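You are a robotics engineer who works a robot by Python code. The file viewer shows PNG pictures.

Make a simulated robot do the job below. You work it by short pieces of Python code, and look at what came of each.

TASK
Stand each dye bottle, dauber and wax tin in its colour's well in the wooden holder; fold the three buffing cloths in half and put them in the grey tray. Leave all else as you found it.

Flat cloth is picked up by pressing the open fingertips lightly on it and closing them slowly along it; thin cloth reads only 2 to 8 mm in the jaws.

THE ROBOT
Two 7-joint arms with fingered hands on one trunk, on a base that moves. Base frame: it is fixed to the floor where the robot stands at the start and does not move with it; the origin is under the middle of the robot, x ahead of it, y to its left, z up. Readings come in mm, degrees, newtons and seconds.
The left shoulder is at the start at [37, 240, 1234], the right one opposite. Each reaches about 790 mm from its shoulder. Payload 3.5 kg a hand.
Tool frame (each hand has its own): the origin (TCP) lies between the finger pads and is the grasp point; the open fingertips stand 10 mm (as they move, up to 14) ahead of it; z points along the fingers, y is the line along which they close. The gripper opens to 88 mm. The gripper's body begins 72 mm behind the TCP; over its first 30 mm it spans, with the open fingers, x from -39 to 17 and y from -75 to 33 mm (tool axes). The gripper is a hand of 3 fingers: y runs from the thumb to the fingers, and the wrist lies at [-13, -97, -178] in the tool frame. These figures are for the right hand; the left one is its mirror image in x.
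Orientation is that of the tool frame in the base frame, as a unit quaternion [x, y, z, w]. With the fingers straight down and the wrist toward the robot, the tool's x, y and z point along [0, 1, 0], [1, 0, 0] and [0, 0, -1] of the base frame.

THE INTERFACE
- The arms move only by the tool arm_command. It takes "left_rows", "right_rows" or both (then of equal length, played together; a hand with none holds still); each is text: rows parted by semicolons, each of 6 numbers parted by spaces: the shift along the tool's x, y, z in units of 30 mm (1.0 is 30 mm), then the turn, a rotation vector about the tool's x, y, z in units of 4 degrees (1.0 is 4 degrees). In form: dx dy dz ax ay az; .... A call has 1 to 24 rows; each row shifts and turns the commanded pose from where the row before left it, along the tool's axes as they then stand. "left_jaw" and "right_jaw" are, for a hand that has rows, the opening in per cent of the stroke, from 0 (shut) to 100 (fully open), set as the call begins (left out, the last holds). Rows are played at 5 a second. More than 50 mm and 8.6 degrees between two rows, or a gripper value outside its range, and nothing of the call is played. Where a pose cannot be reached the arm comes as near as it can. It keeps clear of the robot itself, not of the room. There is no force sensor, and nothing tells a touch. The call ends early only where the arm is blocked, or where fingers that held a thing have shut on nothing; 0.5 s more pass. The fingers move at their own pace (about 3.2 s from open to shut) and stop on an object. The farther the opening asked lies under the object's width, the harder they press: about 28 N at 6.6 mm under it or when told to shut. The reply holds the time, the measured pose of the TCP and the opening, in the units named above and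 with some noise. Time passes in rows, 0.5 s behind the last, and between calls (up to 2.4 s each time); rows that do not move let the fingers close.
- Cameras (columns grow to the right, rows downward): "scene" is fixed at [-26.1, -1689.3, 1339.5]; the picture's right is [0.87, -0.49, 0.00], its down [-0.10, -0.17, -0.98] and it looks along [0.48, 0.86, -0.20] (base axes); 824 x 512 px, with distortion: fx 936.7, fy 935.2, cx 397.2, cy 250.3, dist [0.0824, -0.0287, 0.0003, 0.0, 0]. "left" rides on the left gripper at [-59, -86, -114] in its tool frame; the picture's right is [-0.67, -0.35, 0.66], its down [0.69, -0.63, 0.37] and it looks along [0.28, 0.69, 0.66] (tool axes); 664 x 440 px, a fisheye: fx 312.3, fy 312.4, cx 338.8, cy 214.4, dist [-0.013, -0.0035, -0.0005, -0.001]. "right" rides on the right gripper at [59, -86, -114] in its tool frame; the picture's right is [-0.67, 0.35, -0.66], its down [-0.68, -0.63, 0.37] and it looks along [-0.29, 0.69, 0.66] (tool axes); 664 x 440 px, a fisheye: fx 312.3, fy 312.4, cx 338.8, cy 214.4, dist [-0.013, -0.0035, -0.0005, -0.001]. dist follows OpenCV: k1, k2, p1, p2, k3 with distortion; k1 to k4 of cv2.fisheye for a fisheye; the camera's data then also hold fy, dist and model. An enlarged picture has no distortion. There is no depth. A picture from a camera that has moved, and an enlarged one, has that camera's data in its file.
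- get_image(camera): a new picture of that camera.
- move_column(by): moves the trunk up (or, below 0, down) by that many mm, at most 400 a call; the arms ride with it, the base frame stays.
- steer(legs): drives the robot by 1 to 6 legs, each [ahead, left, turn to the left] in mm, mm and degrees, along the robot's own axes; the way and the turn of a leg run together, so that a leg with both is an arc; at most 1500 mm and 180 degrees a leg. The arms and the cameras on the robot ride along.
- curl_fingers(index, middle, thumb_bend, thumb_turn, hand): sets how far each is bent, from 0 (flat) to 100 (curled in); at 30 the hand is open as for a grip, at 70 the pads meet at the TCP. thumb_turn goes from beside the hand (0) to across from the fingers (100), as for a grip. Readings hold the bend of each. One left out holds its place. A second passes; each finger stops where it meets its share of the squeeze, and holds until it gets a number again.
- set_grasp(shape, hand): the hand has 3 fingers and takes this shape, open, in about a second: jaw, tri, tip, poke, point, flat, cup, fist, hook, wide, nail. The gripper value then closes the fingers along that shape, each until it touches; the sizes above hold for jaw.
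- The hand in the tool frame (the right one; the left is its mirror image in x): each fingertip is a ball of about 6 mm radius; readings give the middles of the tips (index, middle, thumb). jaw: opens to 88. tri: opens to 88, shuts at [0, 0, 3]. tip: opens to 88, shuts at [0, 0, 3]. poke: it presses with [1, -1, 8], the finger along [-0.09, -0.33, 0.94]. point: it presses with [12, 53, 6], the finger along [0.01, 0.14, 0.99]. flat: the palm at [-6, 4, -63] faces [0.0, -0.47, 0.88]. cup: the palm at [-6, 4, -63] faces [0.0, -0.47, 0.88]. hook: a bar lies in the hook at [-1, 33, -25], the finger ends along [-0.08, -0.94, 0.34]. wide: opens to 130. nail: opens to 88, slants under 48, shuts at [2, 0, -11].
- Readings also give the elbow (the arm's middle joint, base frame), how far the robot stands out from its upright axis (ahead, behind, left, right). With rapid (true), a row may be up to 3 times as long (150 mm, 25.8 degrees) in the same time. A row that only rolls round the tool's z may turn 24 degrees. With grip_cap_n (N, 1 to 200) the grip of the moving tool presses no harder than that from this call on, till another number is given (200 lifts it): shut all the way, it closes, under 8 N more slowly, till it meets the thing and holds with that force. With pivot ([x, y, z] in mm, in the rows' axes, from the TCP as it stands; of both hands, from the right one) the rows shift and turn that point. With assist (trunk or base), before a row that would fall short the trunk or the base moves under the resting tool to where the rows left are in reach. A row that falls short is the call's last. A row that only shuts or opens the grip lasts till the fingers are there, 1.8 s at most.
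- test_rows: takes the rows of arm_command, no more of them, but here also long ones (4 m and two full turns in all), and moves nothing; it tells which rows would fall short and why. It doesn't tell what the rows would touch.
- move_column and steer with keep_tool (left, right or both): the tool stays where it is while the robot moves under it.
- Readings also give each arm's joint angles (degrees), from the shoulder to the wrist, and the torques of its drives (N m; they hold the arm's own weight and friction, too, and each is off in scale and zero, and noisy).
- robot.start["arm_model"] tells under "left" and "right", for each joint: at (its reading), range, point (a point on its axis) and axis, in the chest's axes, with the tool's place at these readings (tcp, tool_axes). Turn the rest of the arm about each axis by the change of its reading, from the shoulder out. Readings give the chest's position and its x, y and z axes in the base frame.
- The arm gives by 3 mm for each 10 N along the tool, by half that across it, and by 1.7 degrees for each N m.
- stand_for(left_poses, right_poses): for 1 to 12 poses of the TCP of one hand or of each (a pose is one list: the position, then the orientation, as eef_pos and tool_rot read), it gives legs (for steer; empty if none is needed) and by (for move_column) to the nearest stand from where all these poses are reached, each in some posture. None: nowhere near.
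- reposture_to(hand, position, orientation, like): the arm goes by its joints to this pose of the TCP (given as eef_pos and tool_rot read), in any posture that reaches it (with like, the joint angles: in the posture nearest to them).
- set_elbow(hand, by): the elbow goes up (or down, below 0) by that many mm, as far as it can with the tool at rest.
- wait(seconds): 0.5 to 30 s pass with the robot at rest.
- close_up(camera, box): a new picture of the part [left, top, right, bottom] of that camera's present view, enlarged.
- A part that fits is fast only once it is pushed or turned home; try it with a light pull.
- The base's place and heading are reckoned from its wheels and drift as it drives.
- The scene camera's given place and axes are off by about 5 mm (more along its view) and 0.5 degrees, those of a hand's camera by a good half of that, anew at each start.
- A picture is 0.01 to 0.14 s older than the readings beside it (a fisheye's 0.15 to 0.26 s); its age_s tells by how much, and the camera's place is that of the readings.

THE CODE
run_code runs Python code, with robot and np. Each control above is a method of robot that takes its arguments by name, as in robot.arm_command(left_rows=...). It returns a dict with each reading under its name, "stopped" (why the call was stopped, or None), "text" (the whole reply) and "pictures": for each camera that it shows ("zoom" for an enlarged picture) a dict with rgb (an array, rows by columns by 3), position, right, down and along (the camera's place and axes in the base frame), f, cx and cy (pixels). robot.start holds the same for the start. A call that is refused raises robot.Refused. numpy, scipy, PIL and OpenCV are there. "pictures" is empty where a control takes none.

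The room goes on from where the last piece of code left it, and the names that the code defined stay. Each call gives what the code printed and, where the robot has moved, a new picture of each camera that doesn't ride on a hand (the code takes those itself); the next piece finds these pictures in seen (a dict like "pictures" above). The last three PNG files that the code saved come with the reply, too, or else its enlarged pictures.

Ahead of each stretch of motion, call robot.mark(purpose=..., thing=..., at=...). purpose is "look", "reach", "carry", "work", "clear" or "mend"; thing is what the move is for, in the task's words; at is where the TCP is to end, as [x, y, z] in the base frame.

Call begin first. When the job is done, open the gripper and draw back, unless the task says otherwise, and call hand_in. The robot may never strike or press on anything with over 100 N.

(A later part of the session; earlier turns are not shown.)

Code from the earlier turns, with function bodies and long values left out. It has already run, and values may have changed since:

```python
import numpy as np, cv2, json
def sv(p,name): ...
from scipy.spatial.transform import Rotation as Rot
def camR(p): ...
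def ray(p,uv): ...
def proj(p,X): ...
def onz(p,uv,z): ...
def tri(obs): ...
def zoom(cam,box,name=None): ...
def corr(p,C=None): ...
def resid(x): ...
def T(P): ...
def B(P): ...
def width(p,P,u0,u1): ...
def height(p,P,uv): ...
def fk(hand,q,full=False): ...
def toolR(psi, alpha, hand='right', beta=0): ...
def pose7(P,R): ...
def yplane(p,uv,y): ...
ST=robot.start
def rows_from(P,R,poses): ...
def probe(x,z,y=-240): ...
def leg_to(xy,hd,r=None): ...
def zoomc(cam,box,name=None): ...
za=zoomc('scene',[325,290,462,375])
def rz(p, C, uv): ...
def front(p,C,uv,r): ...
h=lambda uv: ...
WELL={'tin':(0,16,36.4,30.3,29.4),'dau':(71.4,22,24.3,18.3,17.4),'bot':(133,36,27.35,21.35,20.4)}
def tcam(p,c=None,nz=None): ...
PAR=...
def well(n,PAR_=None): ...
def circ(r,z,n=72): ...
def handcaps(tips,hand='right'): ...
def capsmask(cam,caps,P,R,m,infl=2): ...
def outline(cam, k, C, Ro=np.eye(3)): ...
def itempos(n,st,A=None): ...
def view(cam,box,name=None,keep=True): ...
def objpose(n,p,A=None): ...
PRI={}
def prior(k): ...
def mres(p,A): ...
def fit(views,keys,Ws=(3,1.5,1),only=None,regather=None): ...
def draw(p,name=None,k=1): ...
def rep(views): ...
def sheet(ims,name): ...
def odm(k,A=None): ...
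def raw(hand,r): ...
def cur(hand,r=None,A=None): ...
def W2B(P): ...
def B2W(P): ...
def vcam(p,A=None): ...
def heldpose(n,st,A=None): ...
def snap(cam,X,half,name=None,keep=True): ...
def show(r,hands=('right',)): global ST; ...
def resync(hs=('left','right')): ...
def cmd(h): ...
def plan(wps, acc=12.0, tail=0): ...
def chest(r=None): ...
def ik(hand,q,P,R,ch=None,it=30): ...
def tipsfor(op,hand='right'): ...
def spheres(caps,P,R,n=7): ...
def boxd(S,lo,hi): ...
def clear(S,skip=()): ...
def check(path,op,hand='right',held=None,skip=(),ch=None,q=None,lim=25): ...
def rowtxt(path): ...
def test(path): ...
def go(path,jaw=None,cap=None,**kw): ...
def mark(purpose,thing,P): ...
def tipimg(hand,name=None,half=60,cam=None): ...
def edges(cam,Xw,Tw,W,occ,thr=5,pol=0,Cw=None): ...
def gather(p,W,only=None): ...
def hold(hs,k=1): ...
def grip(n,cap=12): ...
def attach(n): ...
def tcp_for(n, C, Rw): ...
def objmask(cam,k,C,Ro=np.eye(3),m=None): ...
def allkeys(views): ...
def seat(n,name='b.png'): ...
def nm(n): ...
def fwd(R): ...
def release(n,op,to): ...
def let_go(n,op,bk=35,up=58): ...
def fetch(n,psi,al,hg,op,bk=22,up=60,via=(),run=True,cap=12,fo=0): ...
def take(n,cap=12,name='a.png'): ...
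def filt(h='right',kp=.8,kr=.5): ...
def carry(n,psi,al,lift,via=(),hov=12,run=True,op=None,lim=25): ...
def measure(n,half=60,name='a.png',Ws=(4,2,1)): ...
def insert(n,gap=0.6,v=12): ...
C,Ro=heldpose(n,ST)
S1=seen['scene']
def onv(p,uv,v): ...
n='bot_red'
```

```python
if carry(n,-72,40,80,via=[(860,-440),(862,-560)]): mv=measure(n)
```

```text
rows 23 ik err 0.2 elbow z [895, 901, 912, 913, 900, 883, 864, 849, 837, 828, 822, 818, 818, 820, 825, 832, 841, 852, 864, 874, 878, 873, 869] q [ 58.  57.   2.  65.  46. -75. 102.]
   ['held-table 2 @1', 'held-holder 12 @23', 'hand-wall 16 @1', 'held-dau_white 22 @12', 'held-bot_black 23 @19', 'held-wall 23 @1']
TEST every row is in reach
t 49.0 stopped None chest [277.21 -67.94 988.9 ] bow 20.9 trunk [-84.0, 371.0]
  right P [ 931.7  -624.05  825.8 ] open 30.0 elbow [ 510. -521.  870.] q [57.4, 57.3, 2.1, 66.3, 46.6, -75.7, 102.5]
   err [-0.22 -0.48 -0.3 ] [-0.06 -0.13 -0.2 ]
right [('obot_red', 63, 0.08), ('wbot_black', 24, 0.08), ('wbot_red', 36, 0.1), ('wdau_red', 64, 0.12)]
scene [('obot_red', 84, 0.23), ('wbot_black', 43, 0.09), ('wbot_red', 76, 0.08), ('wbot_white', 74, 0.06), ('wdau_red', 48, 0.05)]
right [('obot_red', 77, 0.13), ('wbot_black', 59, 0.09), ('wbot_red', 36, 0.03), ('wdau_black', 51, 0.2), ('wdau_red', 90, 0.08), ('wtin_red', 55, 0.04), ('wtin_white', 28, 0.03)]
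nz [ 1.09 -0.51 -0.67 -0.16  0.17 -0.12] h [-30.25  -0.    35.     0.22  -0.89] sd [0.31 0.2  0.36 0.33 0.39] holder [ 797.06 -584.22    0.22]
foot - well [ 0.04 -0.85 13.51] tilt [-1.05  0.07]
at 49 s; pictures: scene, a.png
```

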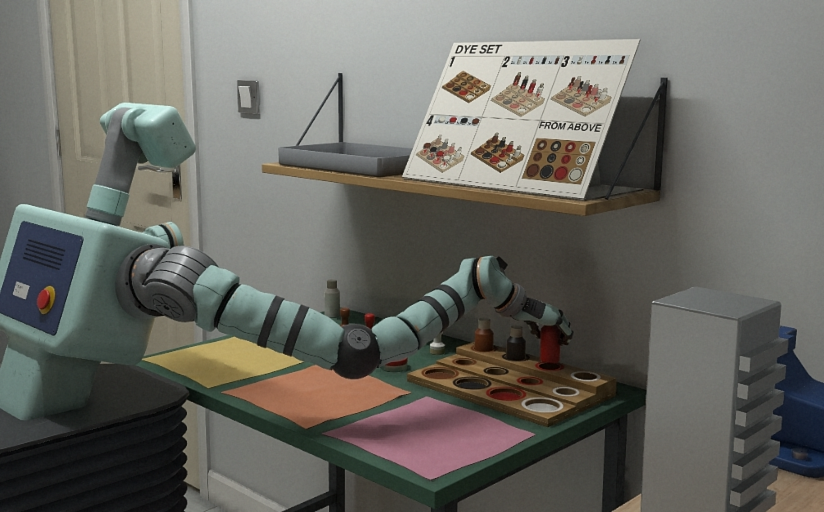

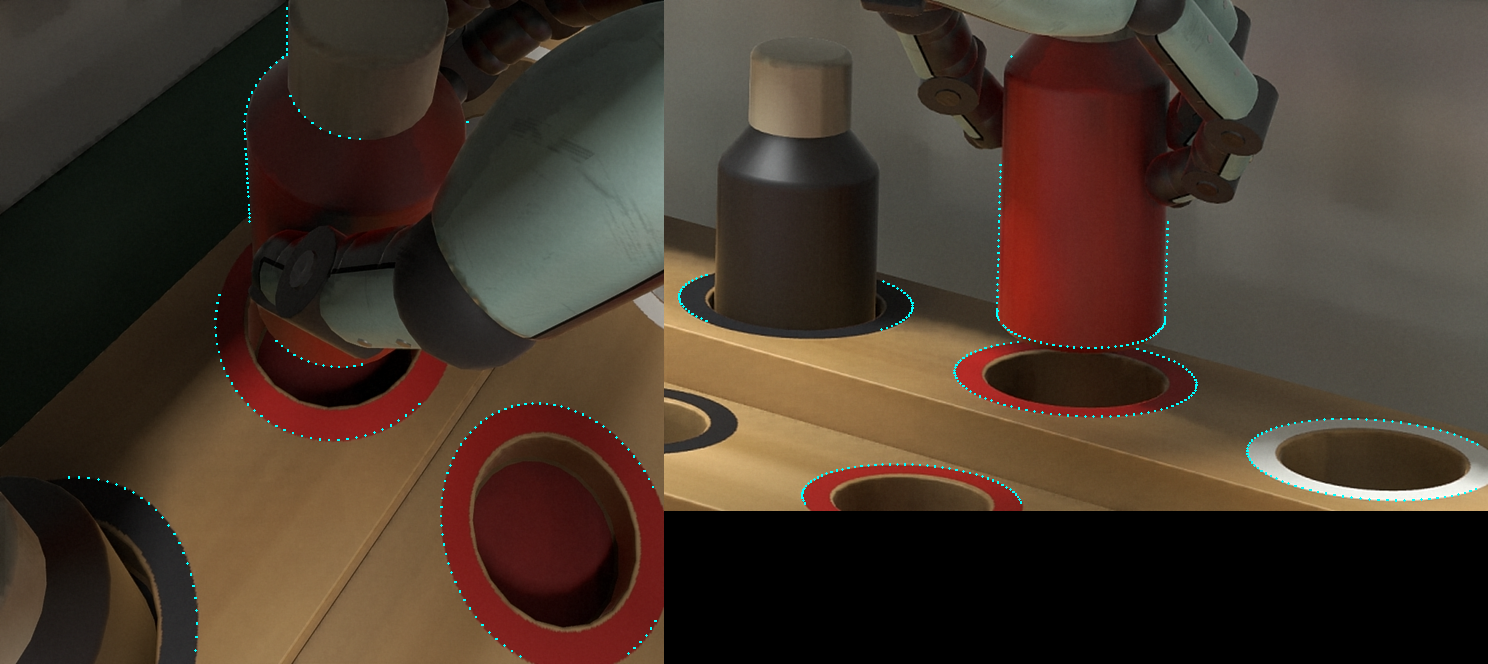

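```python
insert(n,gap=1.0); seat(n)
C,Ro=heldpose(n,ST)
if abs(C[2]-PAR['zt'][0]-8)<2.5:
    let_go(n,54,bk=40,up=60); filt(); n='bot_white'
    if fetch(n,-30,38,52,54,via=[(np.array([880,-330,865.]),toolR(-55,39))],bk=30,up=62): take(n)
    carry(n,-78,38,80,via=[(860,-440),(862,-640)],run=False)
```

```text
t 50.5 stopped None chest [276.88 -67.64 989.2 ] bow 20.9 trunk [-84.0, 371.0]
  right P [ 931.75 -622.81  785.9 ] open 30.0 elbow [ 507. -518.  859.] q [55.5, 56.0, -0.4, 63.9, 44.8, -70.7, 102.4]
   err [-0.76  0.45  0.63] [ 0.24 -0.02 -0.08]
foot-floor [-0.8   0.67  1.63]
right [('obot_red', 79, 1.1), ('wbot_black', 22, 0.75), ('wdau_red', 26, 0.09)]
scene [('obot_red', 35, 0.78), ('wbot_black', 44, 0.1), ('wbot_red', 35, 0.07), ('wbot_white', 71, 0.06), ('wdau_red', 61, 0.07)]
rows 5 ik err 0.2 elbow z [858, 859, 863, 868, 872] q [ 51.  62.   6.  75.  54. -82. 105.]
   ['hand-holder 4 @1', 'hand-bot_red 6 @1']
t 53.0 stopped None chest [276.8  -67.93 989.1 ] bow 20.9 trunk [-84.0, 371.0]
  right P [ 893.86 -635.18  845.4 ] open 55.1 elbow [ 481. -544.  873.] q [50.7, 61.9, 6.6, 75.1, 54.0, -82.6, 105.3]
   err [-0.59  0.37  0.13] [ 0.35 -0.02 -0.05]
rows 22 ik err 0.1 elbow z [868, 864, 857, 849, 843, 837, 832, 829, 827, 827, 828, 831, 837, 846, 857, 870, 882, 890, 893, 893, 894, 894] q [ 93.   6. -42.  46.  35. -70. 119.]
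   ['hand-bot_white 6 @22', 'hand-bot_red 17 @3', 'hand-bot_black 20 @5']
TEST every row is in reach
t 58.6 stopped None chest [277.48 -65.94 988.8 ] bow 20.9 trunk [-84.0, 371.0]
  right P [961.99  33.97 780.9 ] open 55.1 elbow [ 610. -222.  891.] q [91.5, 6.6, -40.8, 48.4, 34.0, -71.7, 118.8]
   err [-0.48 -0.63 -1.14] [-0.33 -0.07 -0.18]
right [('obot_white', 73, 0.74)]
t 60.3 stopped None chest [277.48 -65.94 988.8 ] bow 21.0 trunk [-84.0, 371.0]
  right P [961.97  34.29 781.  ] open 30.4 elbow [ 610. -222.  891.] q [91.6, 6.5, -40.8, 48.4, 34.0, -71.7, 118.8]
   err [-0.49 -0.31 -1.04] [-0.33 -0.07 -0.18]
   tips [[4.8, 20.6, 3.4], [-10.4, 19.8, 3.7], [-0.8, -24.4, 2.2]]
right [('obot_white', 64, 1.97)]
rows 27 ik err 0.1 elbow z [893, 901, 912, 915, 904, 889, 873, 859, 848, 839, 833, 829, 826, 826, 827, 830, 834, 839, 845, 852, 861, 874, 891, 905, 915, 911, 907] q [ 67.  59.   1.  44.  43. -67.  91.]
   ['held-table 2 @1', 'held-holder 12 @27', 'held-dau_red 22 @10', 'held-bot_red 22 @23']
TEST every row is in reach
at 60 s; pictures: scene, b.png, a.png
```

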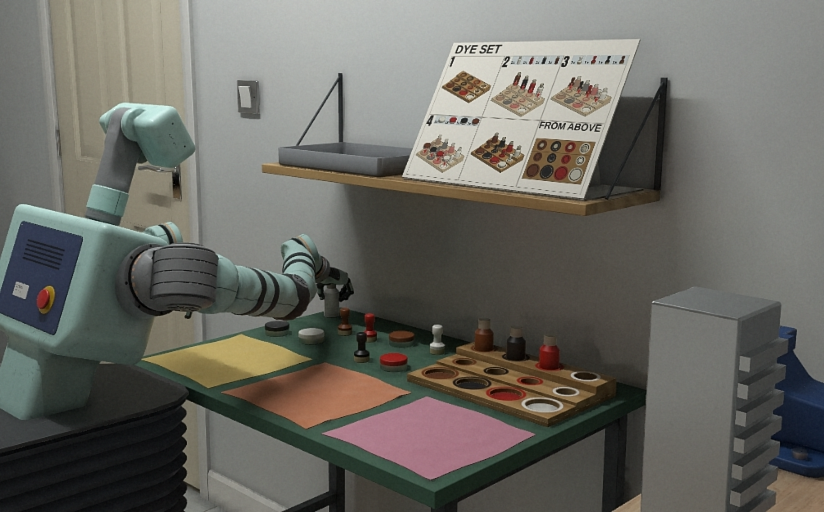

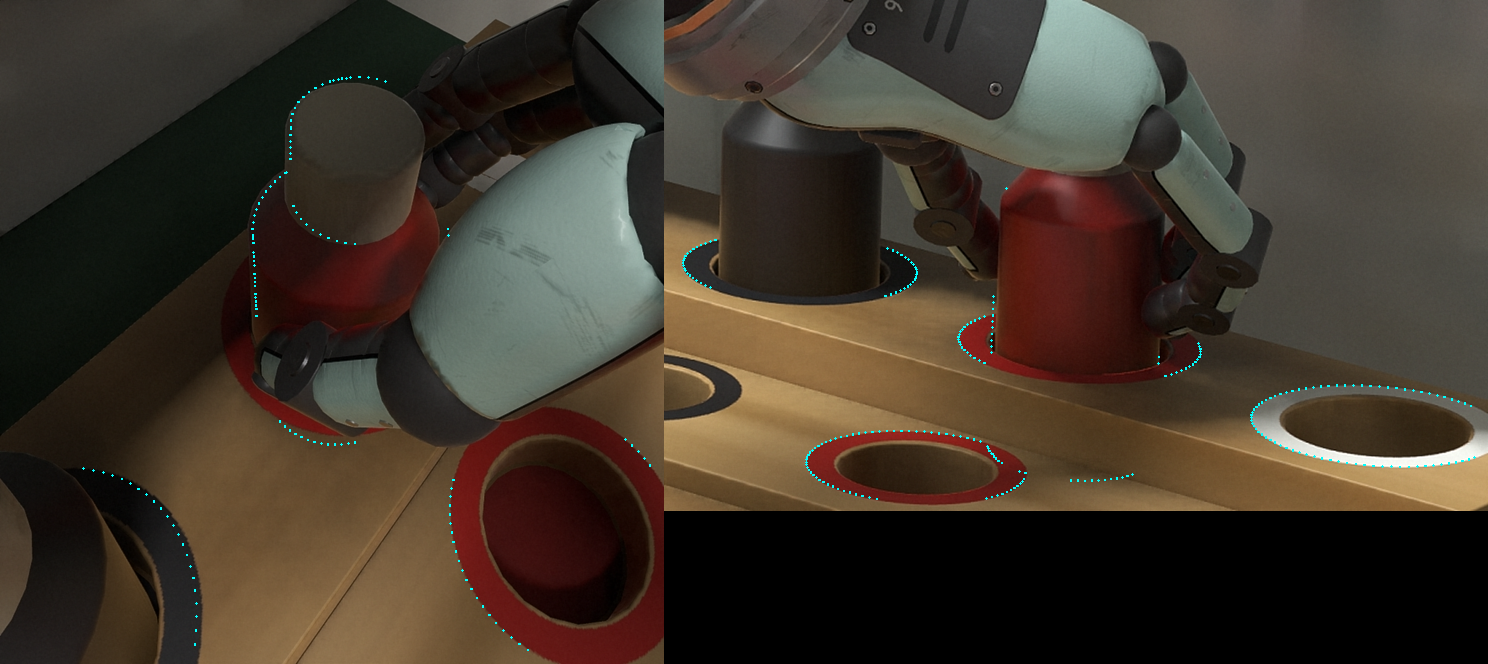

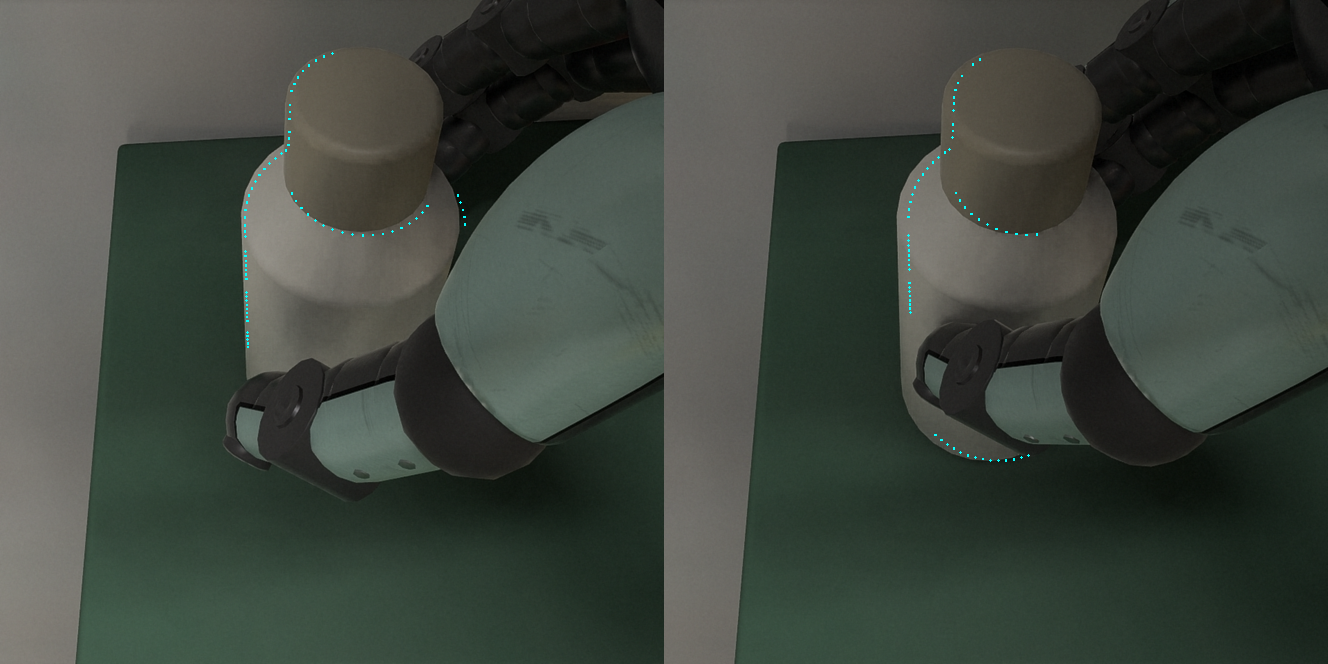

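```python
def carry(n,psi,al,lift,via=(),hov=12,run=True,op=None,lim=25,v=48,df=True):
    if df: filt()
    Rw=toolR(psi,al); P0,R0_=cmd('right'); H=tcp_for(n,well(n)+[0,0,hov],Rw); zc=P0[2]+lift
    pts=[P0[:2]]+[np.array(q[:2],float) for q in via]+[H[0][:2]]; s=np.r_[0,np.cumsum(np.linalg.norm(np.diff(pts,axis=0),axis=1))]; s/=s[-1]
    w=Rot.from_matrix(H[1]@R0_.T).as_rotvec()
    wps=[dict(right=(np.r_[P0[:2],zc],R0_),b=min(34,lift*.45),v=34)]
    for q,t in zip(via,s[1:-1]): wps.append(dict(right=(np.r_[q[:2],zc if len(q)<3 else q[2]],Rot.from_rotvec(w*t).as_matrix()@R0_),b=60,v=v))
    zl=max(wps[-1]['right'][0][2],H[0][2]+10)
    wps+=[dict(right=(np.r_[H[0][:2],zl],H[1]),b=25,v=v),dict(right=H,v=22)]
    p=plan(wps,acc=14); check(p,op or {'bot':36,'dau':20,'tin':52}[n[:3]],held=n,lim=lim); ok=test(p)
    if not(run and ok): return False
    mark('carry',nm(n),H[0]-[0,0,hov+WELL[n[:3]][1]-8]); go(p); return True
if carry(n,-78,38,78,via=[(860,-440),(862,-630)],df=False): mv=measure(n)
```

```text
rows 23 ik err 0.1 elbow z [894, 903, 913, 907, 892, 874, 858, 845, 836, 830, 826, 825, 827, 831, 837, 844, 852, 864, 881, 898, 912, 912, 907] q [ 67.  60.   1.  44.  43. -67.  92.]
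   ['held-table 3 @1', 'held-holder 12 @23', 'held-bot_red 17 @19', 'held-dau_red 20 @9', 'held-dau_white 25 @12']
TEST every row is in reach
t 66.0 stopped None chest [277.28 -68.07 988.9 ] bow 20.9 trunk [-84.0, 371.0]
  right P [ 932.2  -703.27  827.5 ] open 28.7 elbow [ 535. -517.  909.] q [67.6, 59.8, 0.4, 44.2, 43.9, -67.0, 91.7]
   err [ 1.54 -0.23 -1.5 ] [0.19 0.1  0.1 ]
right [('obot_white', 53, 0.05), ('wbot_red', 24, 0.11), ('wbot_white', 34, 0.06), ('wdau_white', 57, 0.09)]
scene [('obot_white', 88, 0.15), ('wbot_red', 30, 0.08), ('wbot_white', 77, 0.06), ('wdau_white', 44, 0.13)]
right [('obot_white', 74, 0.17), ('wbot_red', 61, 0.09), ('wbot_white', 34, 0.04), ('wdau_red', 52, 0.19), ('wdau_white', 76, 0.06), ('wtin_white', 81, 0.12)]
nz [-0.07 -0.78 -1.02 -0.02  0.05 -0.08] h [-26.38  -0.62  41.67   1.17  -0.81] sd [0.3  0.21 0.34 0.37 0.33] holder [ 797.17 -584.21    0.23]
foot - well [ 5.24  1.46 12.35] tilt [-1.3  -0.38]
at 66 s; pictures: scene, a.png
```

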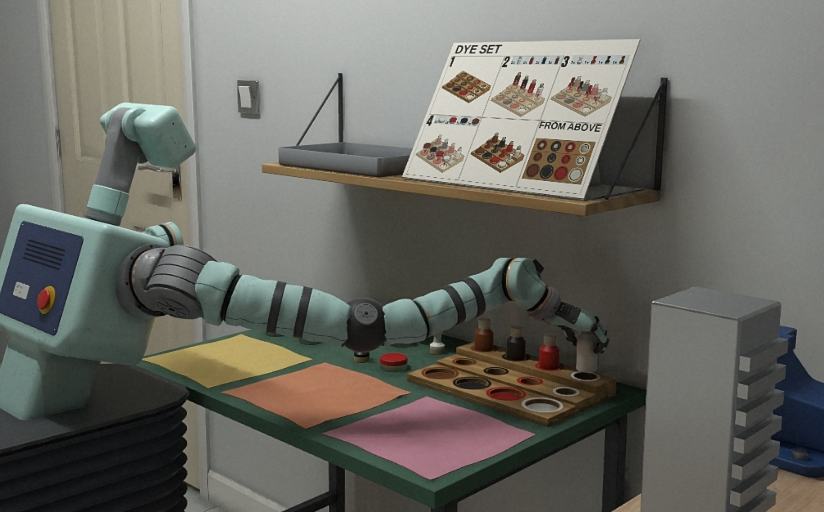

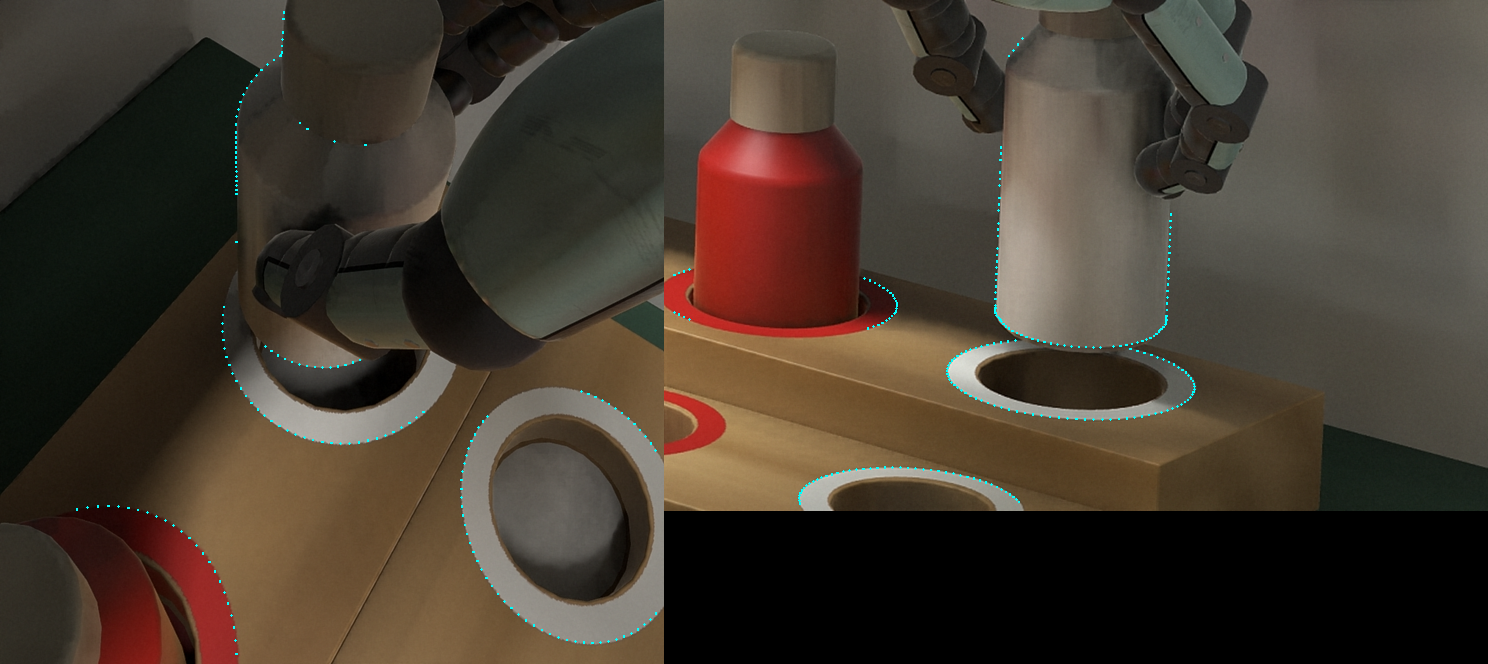

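```python
def insert(n,gap=0.8,v=12):
    filt(kp=1,kr=.5); P,R=cur('right'); Pc,Rc=cmd('right'); W_=well(n); fl=PAR['zt'][0]+8+gap; PAR['h_'+n][3:]*=.6
    A=tcp_for(n,W_+[0,0,5],R); Bp=tcp_for(n,np.r_[W_[:2],fl],R); dR=R.T@Rc
    path=plan([dict(right=(A[0],A[1]@dR),v=8,b=3),dict(right=(Bp[0],Bp[1]@dR),v=v)]); go(path)
    C,Ro=heldpose(n,ST); print('foot-floor',C-np.r_[W_[:2],fl-gap]); return abs(C[2]-fl)<2
ok=insert(n); seat(n)
if ok: let_go(n,54,bk=40,up=60); filt()
for d in ('dau_white','dau_black','dau_red','dau_brown'):
    C=itempos(d,'table'); az=np.degrees(np.arctan2(C[1]+307,C[0]-321)); print(d,az)
    fetch(d,az-45,25,50,42,via=[(np.array([860,-480,865.]),toolR(-60,30))],run=False,bk=15,up=45)
```

```text
t 67.3 stopped None chest [277.21 -67.94 988.9 ] bow 20.9 trunk [-84.0, 371.0]
  right P [ 927.96 -704.95  788.3 ] open 28.7 elbow [ 529. -515.  892.] q [64.0, 58.2, 0.1, 43.5, 42.0, -62.0, 91.4]
   err [ 0.37 -0.48  0.29] [ 0.16 -0.28  0.06]
foot-floor [ 0.65 -0.43  1.12]
right [('obot_white', 83, 0.75), ('wbot_red', 21, 0.71), ('wdau_white', 31, 0.58)]
scene [('obot_white', 50, 0.75), ('wbot_red', 33, 0.07), ('wbot_white', 40, 0.08), ('wdau_white', 52, 0.13)]
rows 5 ik err 0.2 elbow z [891, 890, 890, 892, 894] q [ 57.  64.   7.  59.  50. -76.  96.]
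   ['hand-bot_white 6 @1', 'hand-holder 7 @1']
t 69.8 stopped None chest [276.58 -67.97 989.7 ] bow 20.8 trunk [-84.0, 371.0]
  right P [ 888.61 -712.31  847.8 ] open 55.8 elbow [ 491. -547.  899.] q [56.0, 65.2, 5.1, 59.4, 51.7, -75.8, 97.5]
   err [ 0.14  0.51 -0.21] [ 0.16 -0.28  0.06]
dau_white -3.1964926161181433
rows 15 ik err 0.1 elbow z [895, 889, 882, 874, 868, 864, 862, 859, 856, 854, 853, 851, 846, 841, 838] q [  65.   43.  -20.   87.   52. -101.  115.]
   ['hand-dau_white 8 @15', 'hand-bot_brown 22 @10']
TEST every row is in reach
dau_black 5.1641230477603886
rows 17 ik err 0.2 elbow z [895, 889, 882, 874, 868, 864, 862, 858, 852, 846, 839, 834, 830, 825, 814, 805, 801] q [  51.   46.  -22.  125.   66. -125.  138.]
   ['hand-dau_black 8 @17', 'arm-table 22 @17']
TEST every row is in reach
dau_red 13.137469762462015
rows 18 ik err 0.1 elbow z [895, 889, 881, 873, 867, 864, 861, 858, 854, 849, 845, 842, 841, 841, 840, 835, 829, 826] q [  69.   33.  -30.   94.   54. -106.  119.]
   ['hand-dau_red 8 @18', 'hand-tin_brown 24 @18']
TEST every row is in reach
dau_brown 20.321827443694758
rows 20 ik err 0.1 elbow z [895, 889, 881, 874, 868, 864, 861, 859, 855, 850, 846, 843, 841, 841, 843, 845, 846, 842, 836, 834] q [  74.   26.  -35.   89.   52. -103.  116.]
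   ['hand-dau_brown 8 @20']
TEST every row is in reach
at 70 s; pictures: scene, b.png
```

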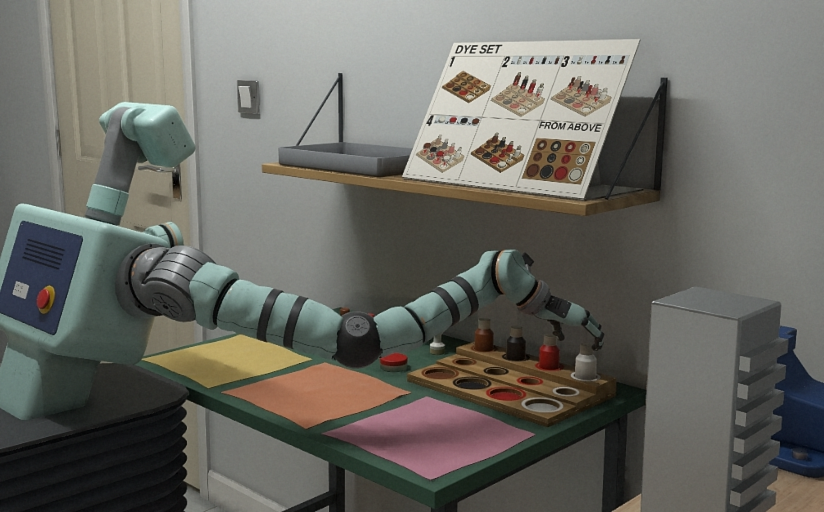

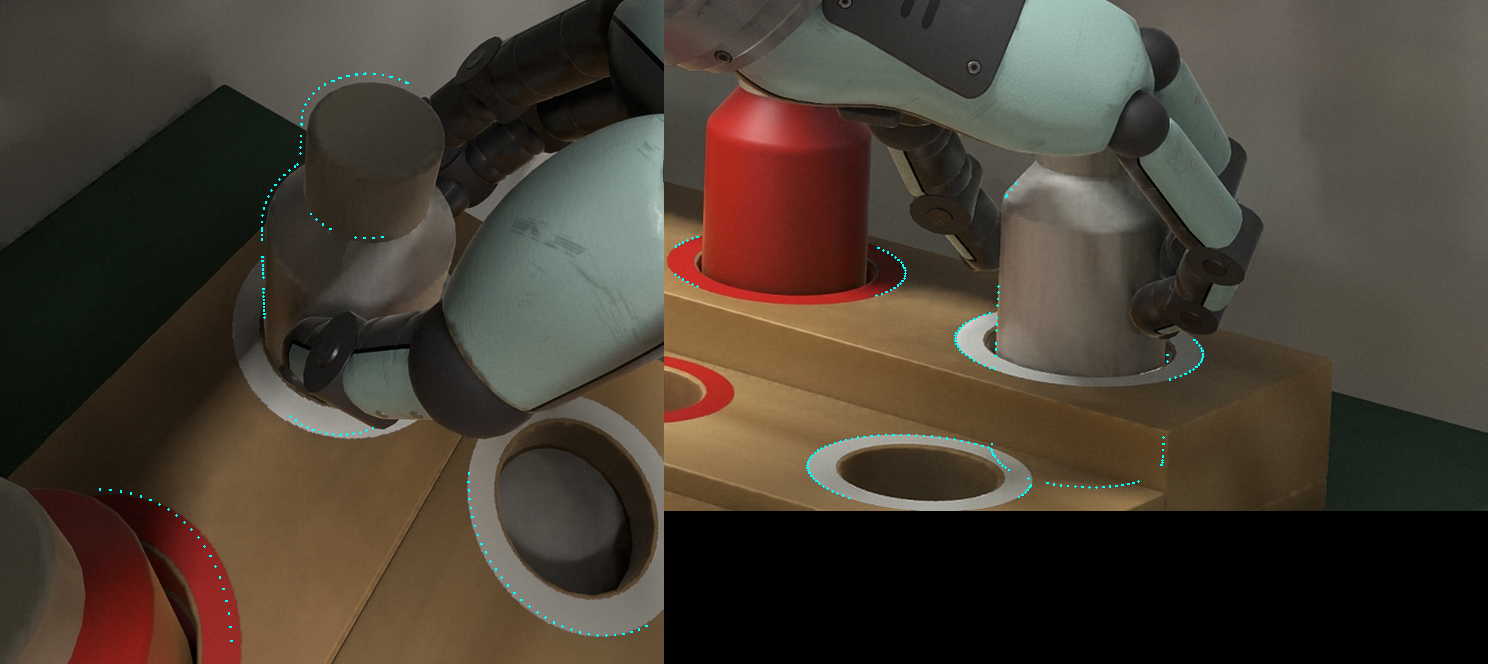

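```python
n='dau_white'
if fetch(n,-45,20,52.5,42,via=[(np.array([860,-470,865.]),toolR(-56,26))],bk=12,up=45): take(n,cap=10)
w2=snap('scene',itempos(n,'table')+[0,0,35],70,keep=False); gather(w2,2); rep([w2]); draw(w2,'b.png')
carry(n,-72,20,52,via=[(862,-420),(858,-640)],run=False)
```

```text
rows 15 ik err 0.1 elbow z [895, 890, 883, 877, 872, 869, 868, 867, 865, 863, 863, 862, 857, 851, 848] q [  67.   43.  -21.   84.   56. -104.  111.]
   ['hand-dau_white 8 @15', 'hand-bot_brown 25 @10']
TEST every row is in reach
t 73.9 stopped None chest [277.24 -67.12 988.8 ] bow 20.9 trunk [-84.0, 371.0]
  right P [ 926.09 -341.64  782.2 ] open 40.3 elbow [ 562. -447.  849.] q [67.1, 43.4, -20.6, 84.7, 56.2, -104.5, 110.8]
   err [-0.17 -0.84 -0.34] [-0.24  0.23 -0.04]
right [('odau_white', 66, 0.81)]
t 75.8 stopped None chest [277.34 -67.15 988.8 ] bow 20.9 trunk [-84.0, 371.0]
  right P [ 925.22 -342.11  781.4 ] open 10.2 elbow [ 562. -448.  848.] q [66.9, 43.5, -20.6, 85.0, 56.2, -104.5, 110.8]
   err [-1.03 -1.31 -1.14] [-0.25  0.21  0.11]
   tips [[5.9, 12.8, 3.4], [-9.0, 9.0, 4.5], [-0.2, -14.0, 2.9]]
right [('odau_white', 89, 1.05)]
scene [('odau_white', 126, 0.96), ('otin_brown', 80, 0.27)]
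rows 15 ik err 0.1 elbow z [850, 858, 864, 864, 860, 857, 860, 866, 873, 881, 890, 900, 908, 911, 907] q [ 60.  65.  -1.  55.  56. -87.  89.]
   ['held-table 3 @1', 'held-holder 12 @15']
TEST every row is in reach
at 76 s; pictures: scene, a.png, b.png
```

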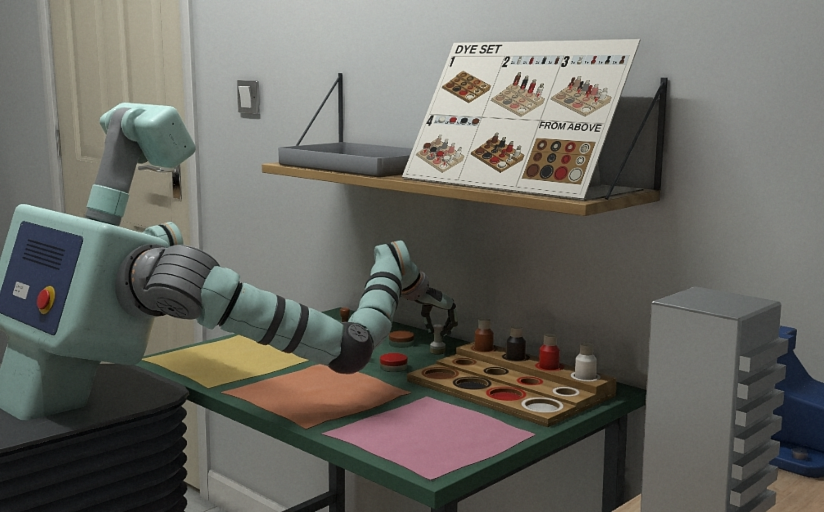

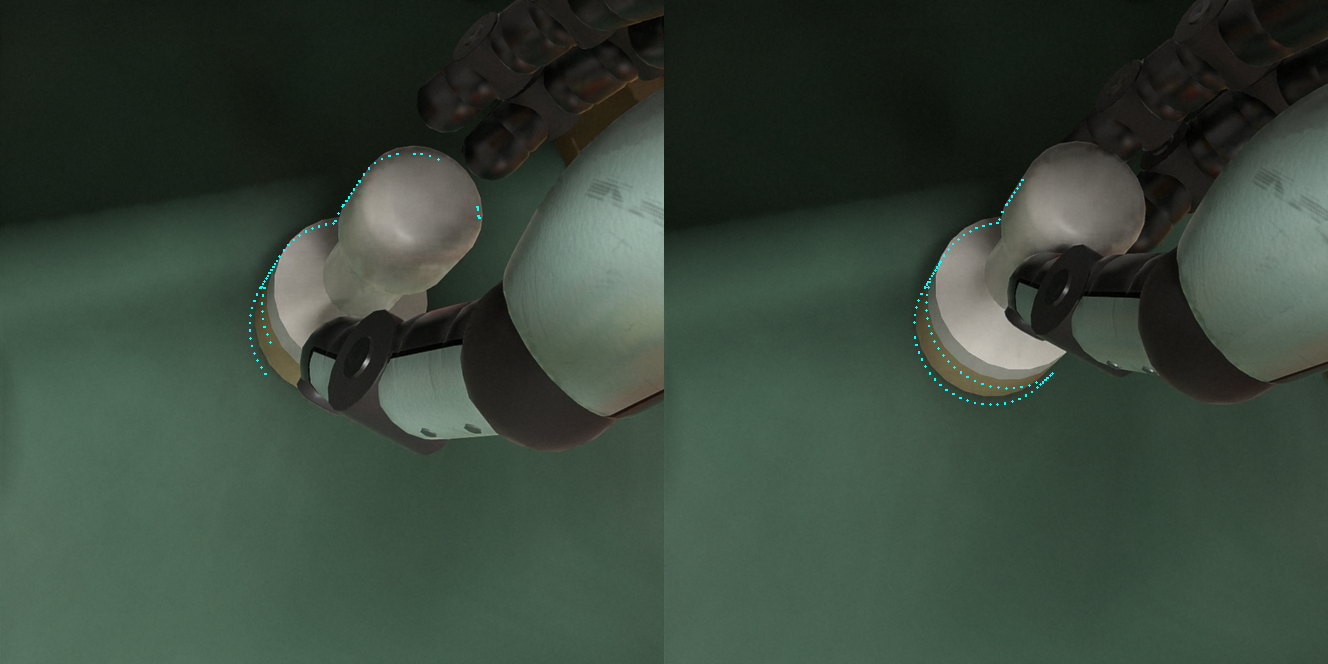

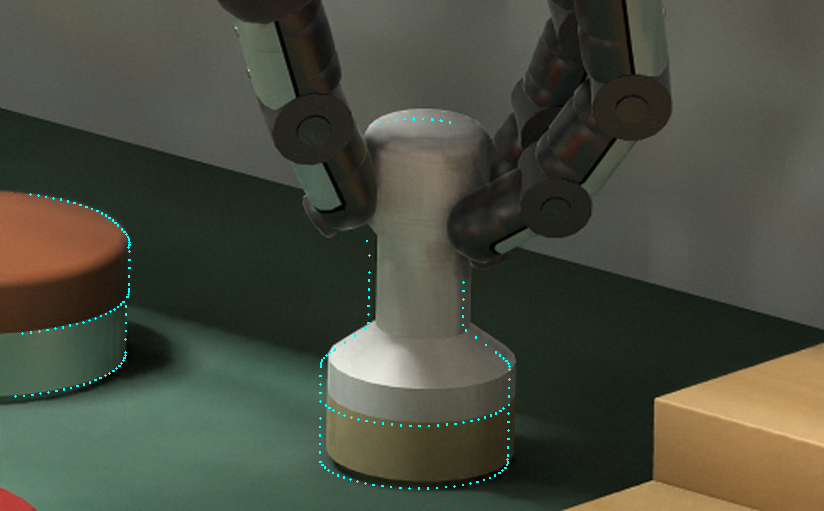

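```python
fit([w2],['h_'+n],Ws=(3,2),only=[n]); print(PAR['h_'+n]); PRI['h_'+n]=(PAR['h_'+n].copy(),np.array([3,3,3,4,4.]))
if carry(n,-72,20,52,via=[(862,-420),(858,-640)],df=False): mv=measure(n)
```

```text
[-15.02   0.69  47.29   2.02  -1.49]
rows 15 ik err 0.1 elbow z [850, 858, 864, 864, 860, 858, 861, 867, 875, 883, 894, 904, 912, 914, 910] q [ 63.  65.  -4.  53.  55. -88.  89.]
   ['held-table 4 @1', 'held-holder 11 @15']
TEST every row is in reach
t 80.1 stopped None chest [276.99 -67.98 988.9 ] bow 20.9 trunk [-84.0, 371.0]
  right P [ 869.54 -702.36  813.5 ] open 8.2 elbow [ 511. -538.  911.] q [62.3, 65.0, -3.1, 54.0, 55.3, -88.6, 89.1]
   err [ 0.1  -0.04 -0.15] [ 0.16 -0.12 -0.11]
right [('odau_white', 88, 0.05), ('wbot_white', 43, 0.07), ('wdau_red', 30, 0.17), ('wdau_white', 56, 0.1), ('wtin_white', 31, 0.07)]
scene [('odau_white', 126, 0.24), ('wbot_black', 22, 0.07), ('wbot_red', 29, 0.03), ('wbot_white', 25, 0.19), ('wdau_red', 74, 0.05), ('wdau_white', 60, 0.06), ('wtin_red', 32, 0.03), ('wtin_white', 55, 0.1)]
right [('odau_white', 91, 0.13), ('wbot_red', 41, 0.1), ('wbot_white', 41, 0.08), ('wdau_red', 90, 0.13), ('wdau_white', 54, 0.1), ('wtin_red', 53, 0.05), ('wtin_white', 75, 0.07)]
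nz [-0.16 -1.01 -1.81 -0.06  0.   -0.1 ] h [-11.54   0.6   48.71   1.88  -0.63] sd [0.23 0.23 0.23 0.66 0.55] holder [ 797.18 -584.17    0.22]
foot - well [ 3.73  1.3  11.53] tilt [ 0.7  -0.43]
at 80 s; pictures: scene, a.png
```

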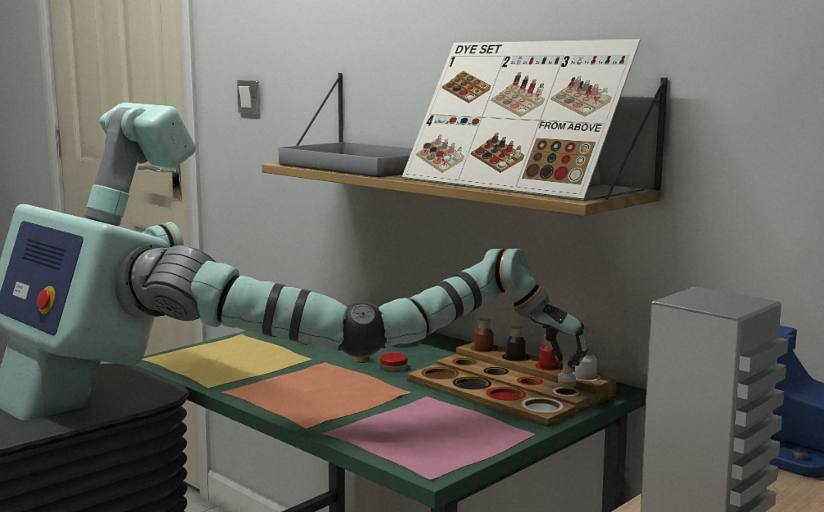

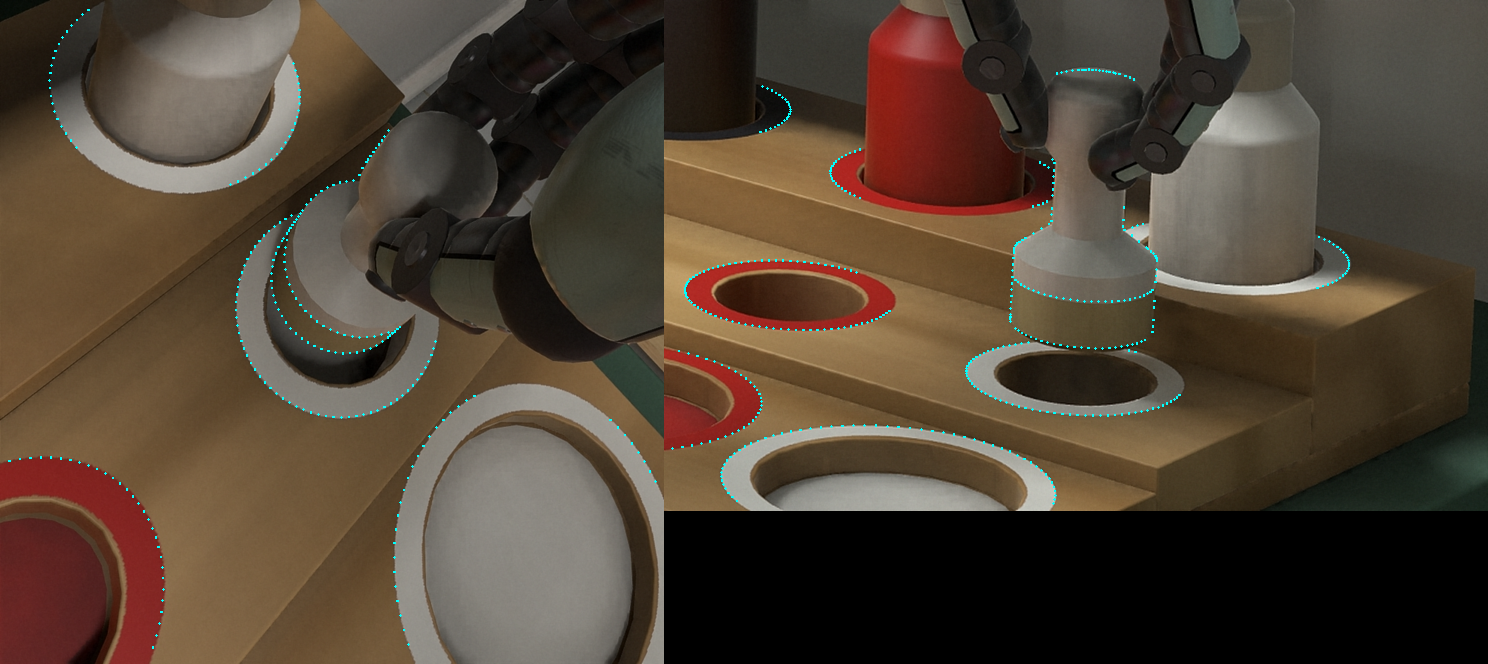

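```python
ok=insert(n); seat(n)
if ok:
    let_go(n,42,bk=22,up=42); filt(); n='dau_red'
    if fetch(n,-30,20,54.5,42,via=[(np.array([845,-400,840.]),toolR(-50,20))],bk=12,up=42): take(n,cap=10)
    carry(n,-70,20,52,via=[(858,-420),(858,-560)],run=False)
```

```text
t 81.0 stopped None chest [276.89 -67.95 989.  ] bow 20.9 trunk [-84.0, 371.0]
  right P [ 864.15 -703.7   789.2 ] open 8.2 elbow [ 498. -542.  897.] q [57.4, 64.6, -2.1, 56.5, 54.5, -84.9, 90.0]
   err [-0.55  0.07  0.52] [-0.14  0.04 -0.05]
foot-floor [-0.64 -0.12  1.31]
right [('odau_white', 81, 0.55), ('wdau_red', 27, 1.0), ('wdau_white', 51, 1.23)]
scene [('odau_white', 97, 0.52), ('wbot_black', 22, 0.08), ('wbot_red', 29, 0.03), ('wbot_white', 22, 0.24), ('wdau_red', 74, 0.04), ('wdau_white', 32, 0.08), ('wtin_red', 31, 0.06), ('wtin_white', 72, 0.13)]
rows 5 ik err 0.3 elbow z [895, 896, 900, 905, 908] q [ 55.  68.   2.  62.  60. -92.  91.]
   ['hand-dau_white 7 @2']
t 83.5 stopped None chest [276.8  -67.93 989.  ] bow 20.9 trunk [-84.0, 371.0]
  right P [ 843.93 -710.5   831.2 ] open 42.2 elbow [ 484. -555.  909.] q [55.3, 68.5, 2.0, 62.1, 59.9, -92.4, 91.5]
   err [0.16 0.05 0.52] [-0.14  0.04 -0.05]
rows 18 ik err 0.1 elbow z [904, 899, 891, 882, 874, 868, 862, 858, 856, 853, 851, 849, 848, 850, 851, 846, 840, 837] q [  72.   32.  -31.   92.   58. -111.  117.]
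   ['hand-dau_red 8 @18']
TEST every row is in reach
t 88.1 stopped None chest [277.35 -66.74 988.7 ] bow 20.9 trunk [-84.0, 371.0]
  right P [ 885.76 -174.83  785.1 ] open 42.2 elbow [ 586. -389.  841.] q [72.4, 33.3, -31.7, 93.4, 59.0, -111.3, 118.4]
   err [-1.08  0.11  0.56] [ 0.06  0.1  -0.04]
right [('odau_red', 70, 1.02)]
t 90.4 stopped None chest [277.35 -66.74 988.7 ] bow 20.9 trunk [-84.0, 371.0]
  right P [ 885.76 -174.83  785.1 ] open 14.5 elbow [ 586. -389.  841.] q [72.4, 33.3, -31.7, 93.4, 59.0, -111.3, 118.4]
   err [-1.08  0.11  0.56] [ 0.06  0.1  -0.04]
   tips [[4.5, 12.0, 3.8], [-8.7, 7.9, 3.8], [-0.4, -16.9, 1.8]]
right [('odau_red', 86, 1.01)]
rows 16 ik err 0.1 elbow z [844, 853, 860, 860, 858, 857, 857, 859, 862, 868, 874, 880, 887, 892, 892, 888] q [ 55.  64.  -3.  74.  61. -99. 106.]
   ['held-table 2 @1', 'held-holder 12 @16']
TEST every row is in reach
at 90 s; pictures: scene, b.png, a.png
```

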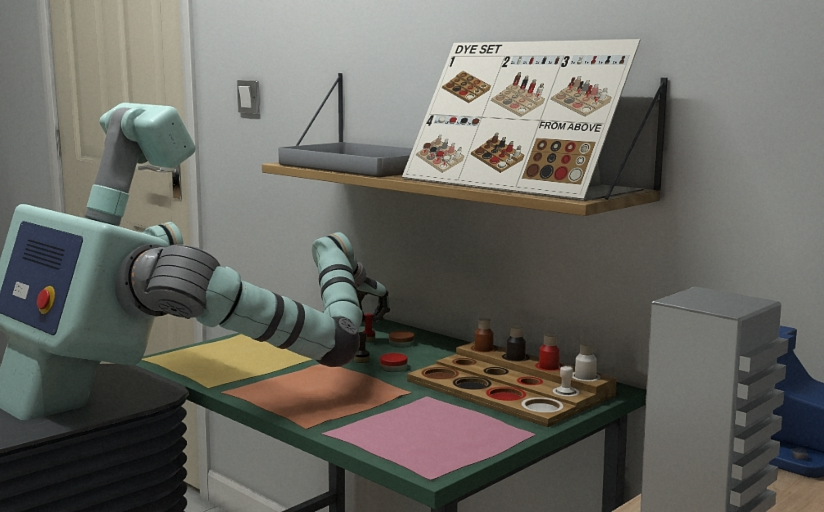

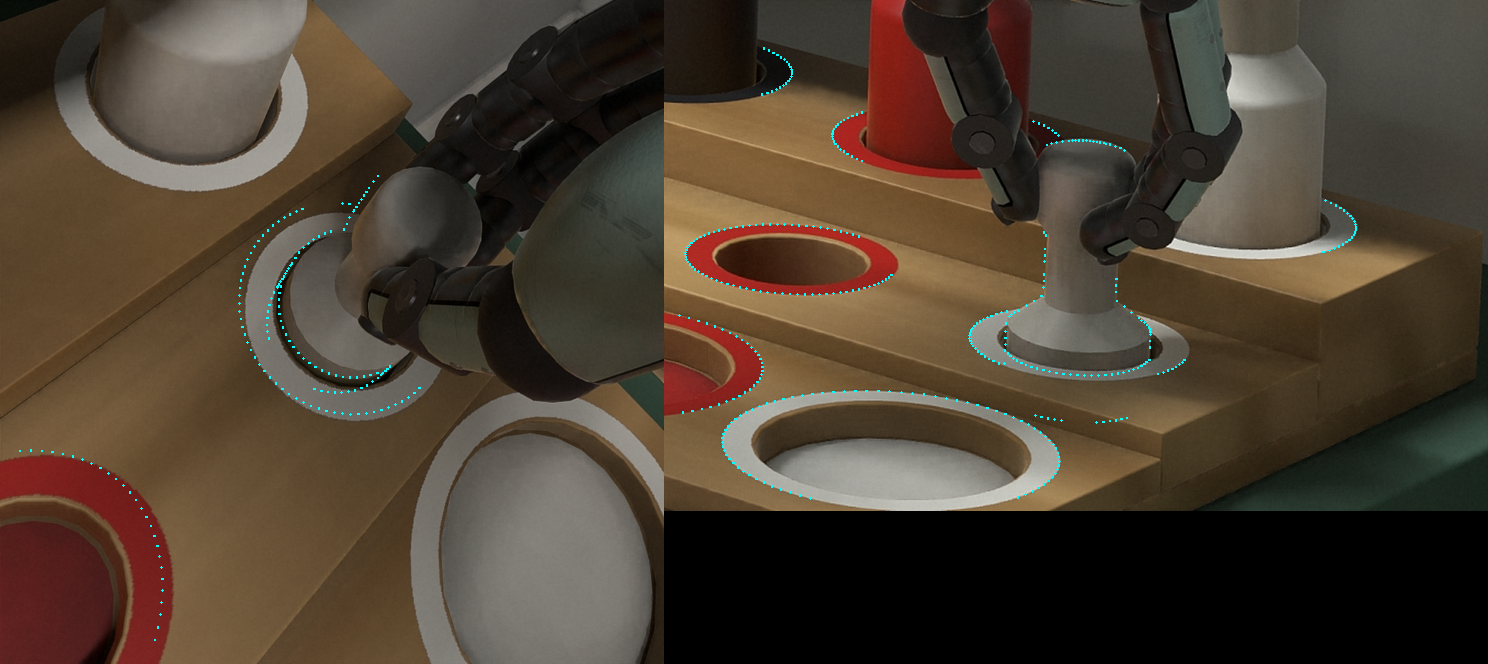

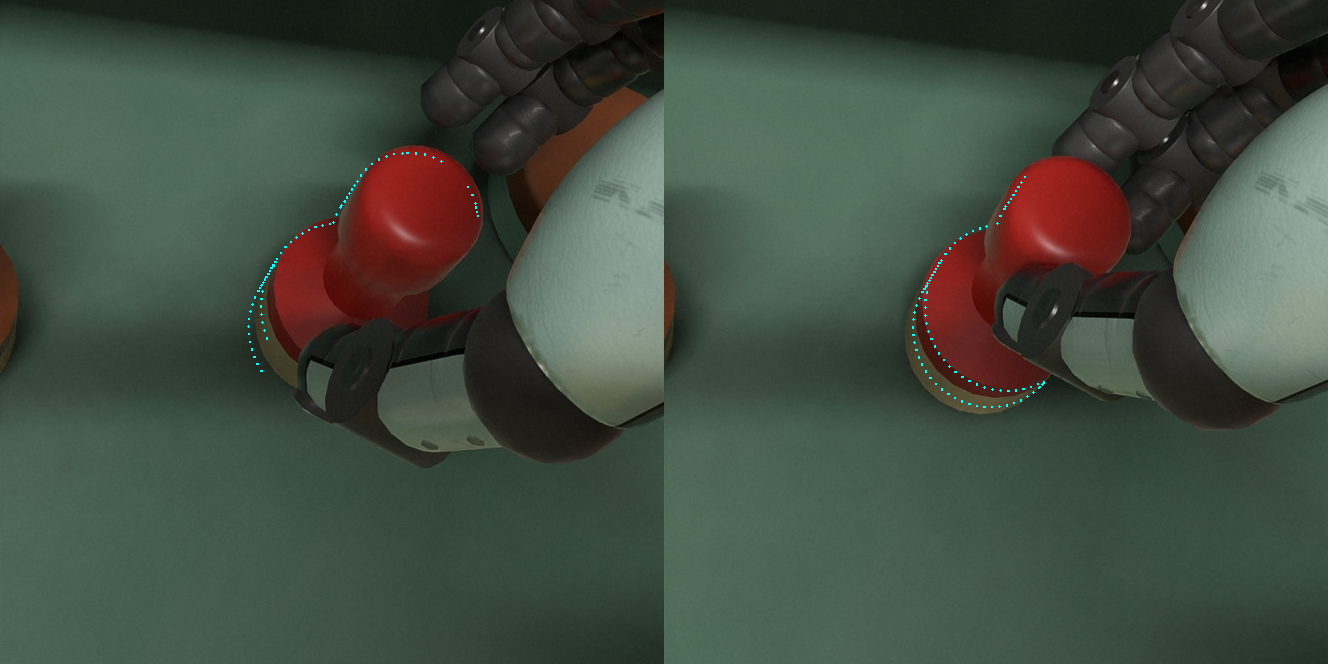

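```python
if carry(n,-70,20,52,via=[(858,-420),(858,-560)],df=False): mv=measure(n,Ws=(5,3,2,1))
```

```text
rows 16 ik err 0.1 elbow z [844, 853, 860, 860, 858, 857, 857, 859, 862, 868, 874, 880, 887, 892, 892, 888] q [ 55.  64.  -3.  74.  61. -99. 106.]
   ['held-table 2 @1', 'held-holder 12 @16']
TEST every row is in reach
t 94.7 stopped None chest [276.61 -67.87 989.8 ] bow 20.8 trunk [-84.0, 371.0]
  right P [ 869.96 -623.2   818.5 ] open 11.6 elbow [ 493. -542.  891.] q [55.5, 64.2, -3.3, 73.9, 60.8, -99.2, 105.4]
   err [ 1.62 -0.25 -0.6 ] [-0.01  0.08  0.05]
right [('odau_red', 86, 0.06), ('wbot_red', 44, 0.08), ('wdau_black', 29, 0.13), ('wdau_red', 53, 0.13), ('wtin_red', 31, 0.03)]
scene [('odau_red', 120, 0.26), ('wbot_brown', 22, 0.13), ('wbot_black', 22, 0.12), ('wdau_black', 75, 0.09), ('wdau_red', 73, 0.03), ('wdau_white', 35, 0.07), ('wtin_black', 32, 0.09), ('wtin_red', 57, 0.06)]
right [('odau_red', 92, 0.1), ('wbot_black', 36, 0.06), ('wbot_red', 40, 0.07), ('wdau_black', 90, 0.09), ('wdau_red', 51, 0.05), ('wtin_black', 53, 0.1), ('wtin_red', 77, 0.08), ('wtin_white', 32, 0.09)]
nz [ 0.85 -0.61 -0.97 -0.03  0.05 -0.07] h [-14.98  -1.78  51.05   1.57   0.5 ] sd [0.21 0.26 0.23 0.56 0.62] holder [ 797.05 -584.18    0.22]
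foot - well [ 3.44  3.45 13.36] tilt [-0.55 -1.51]
at 95 s; pictures: scene, a.png
```

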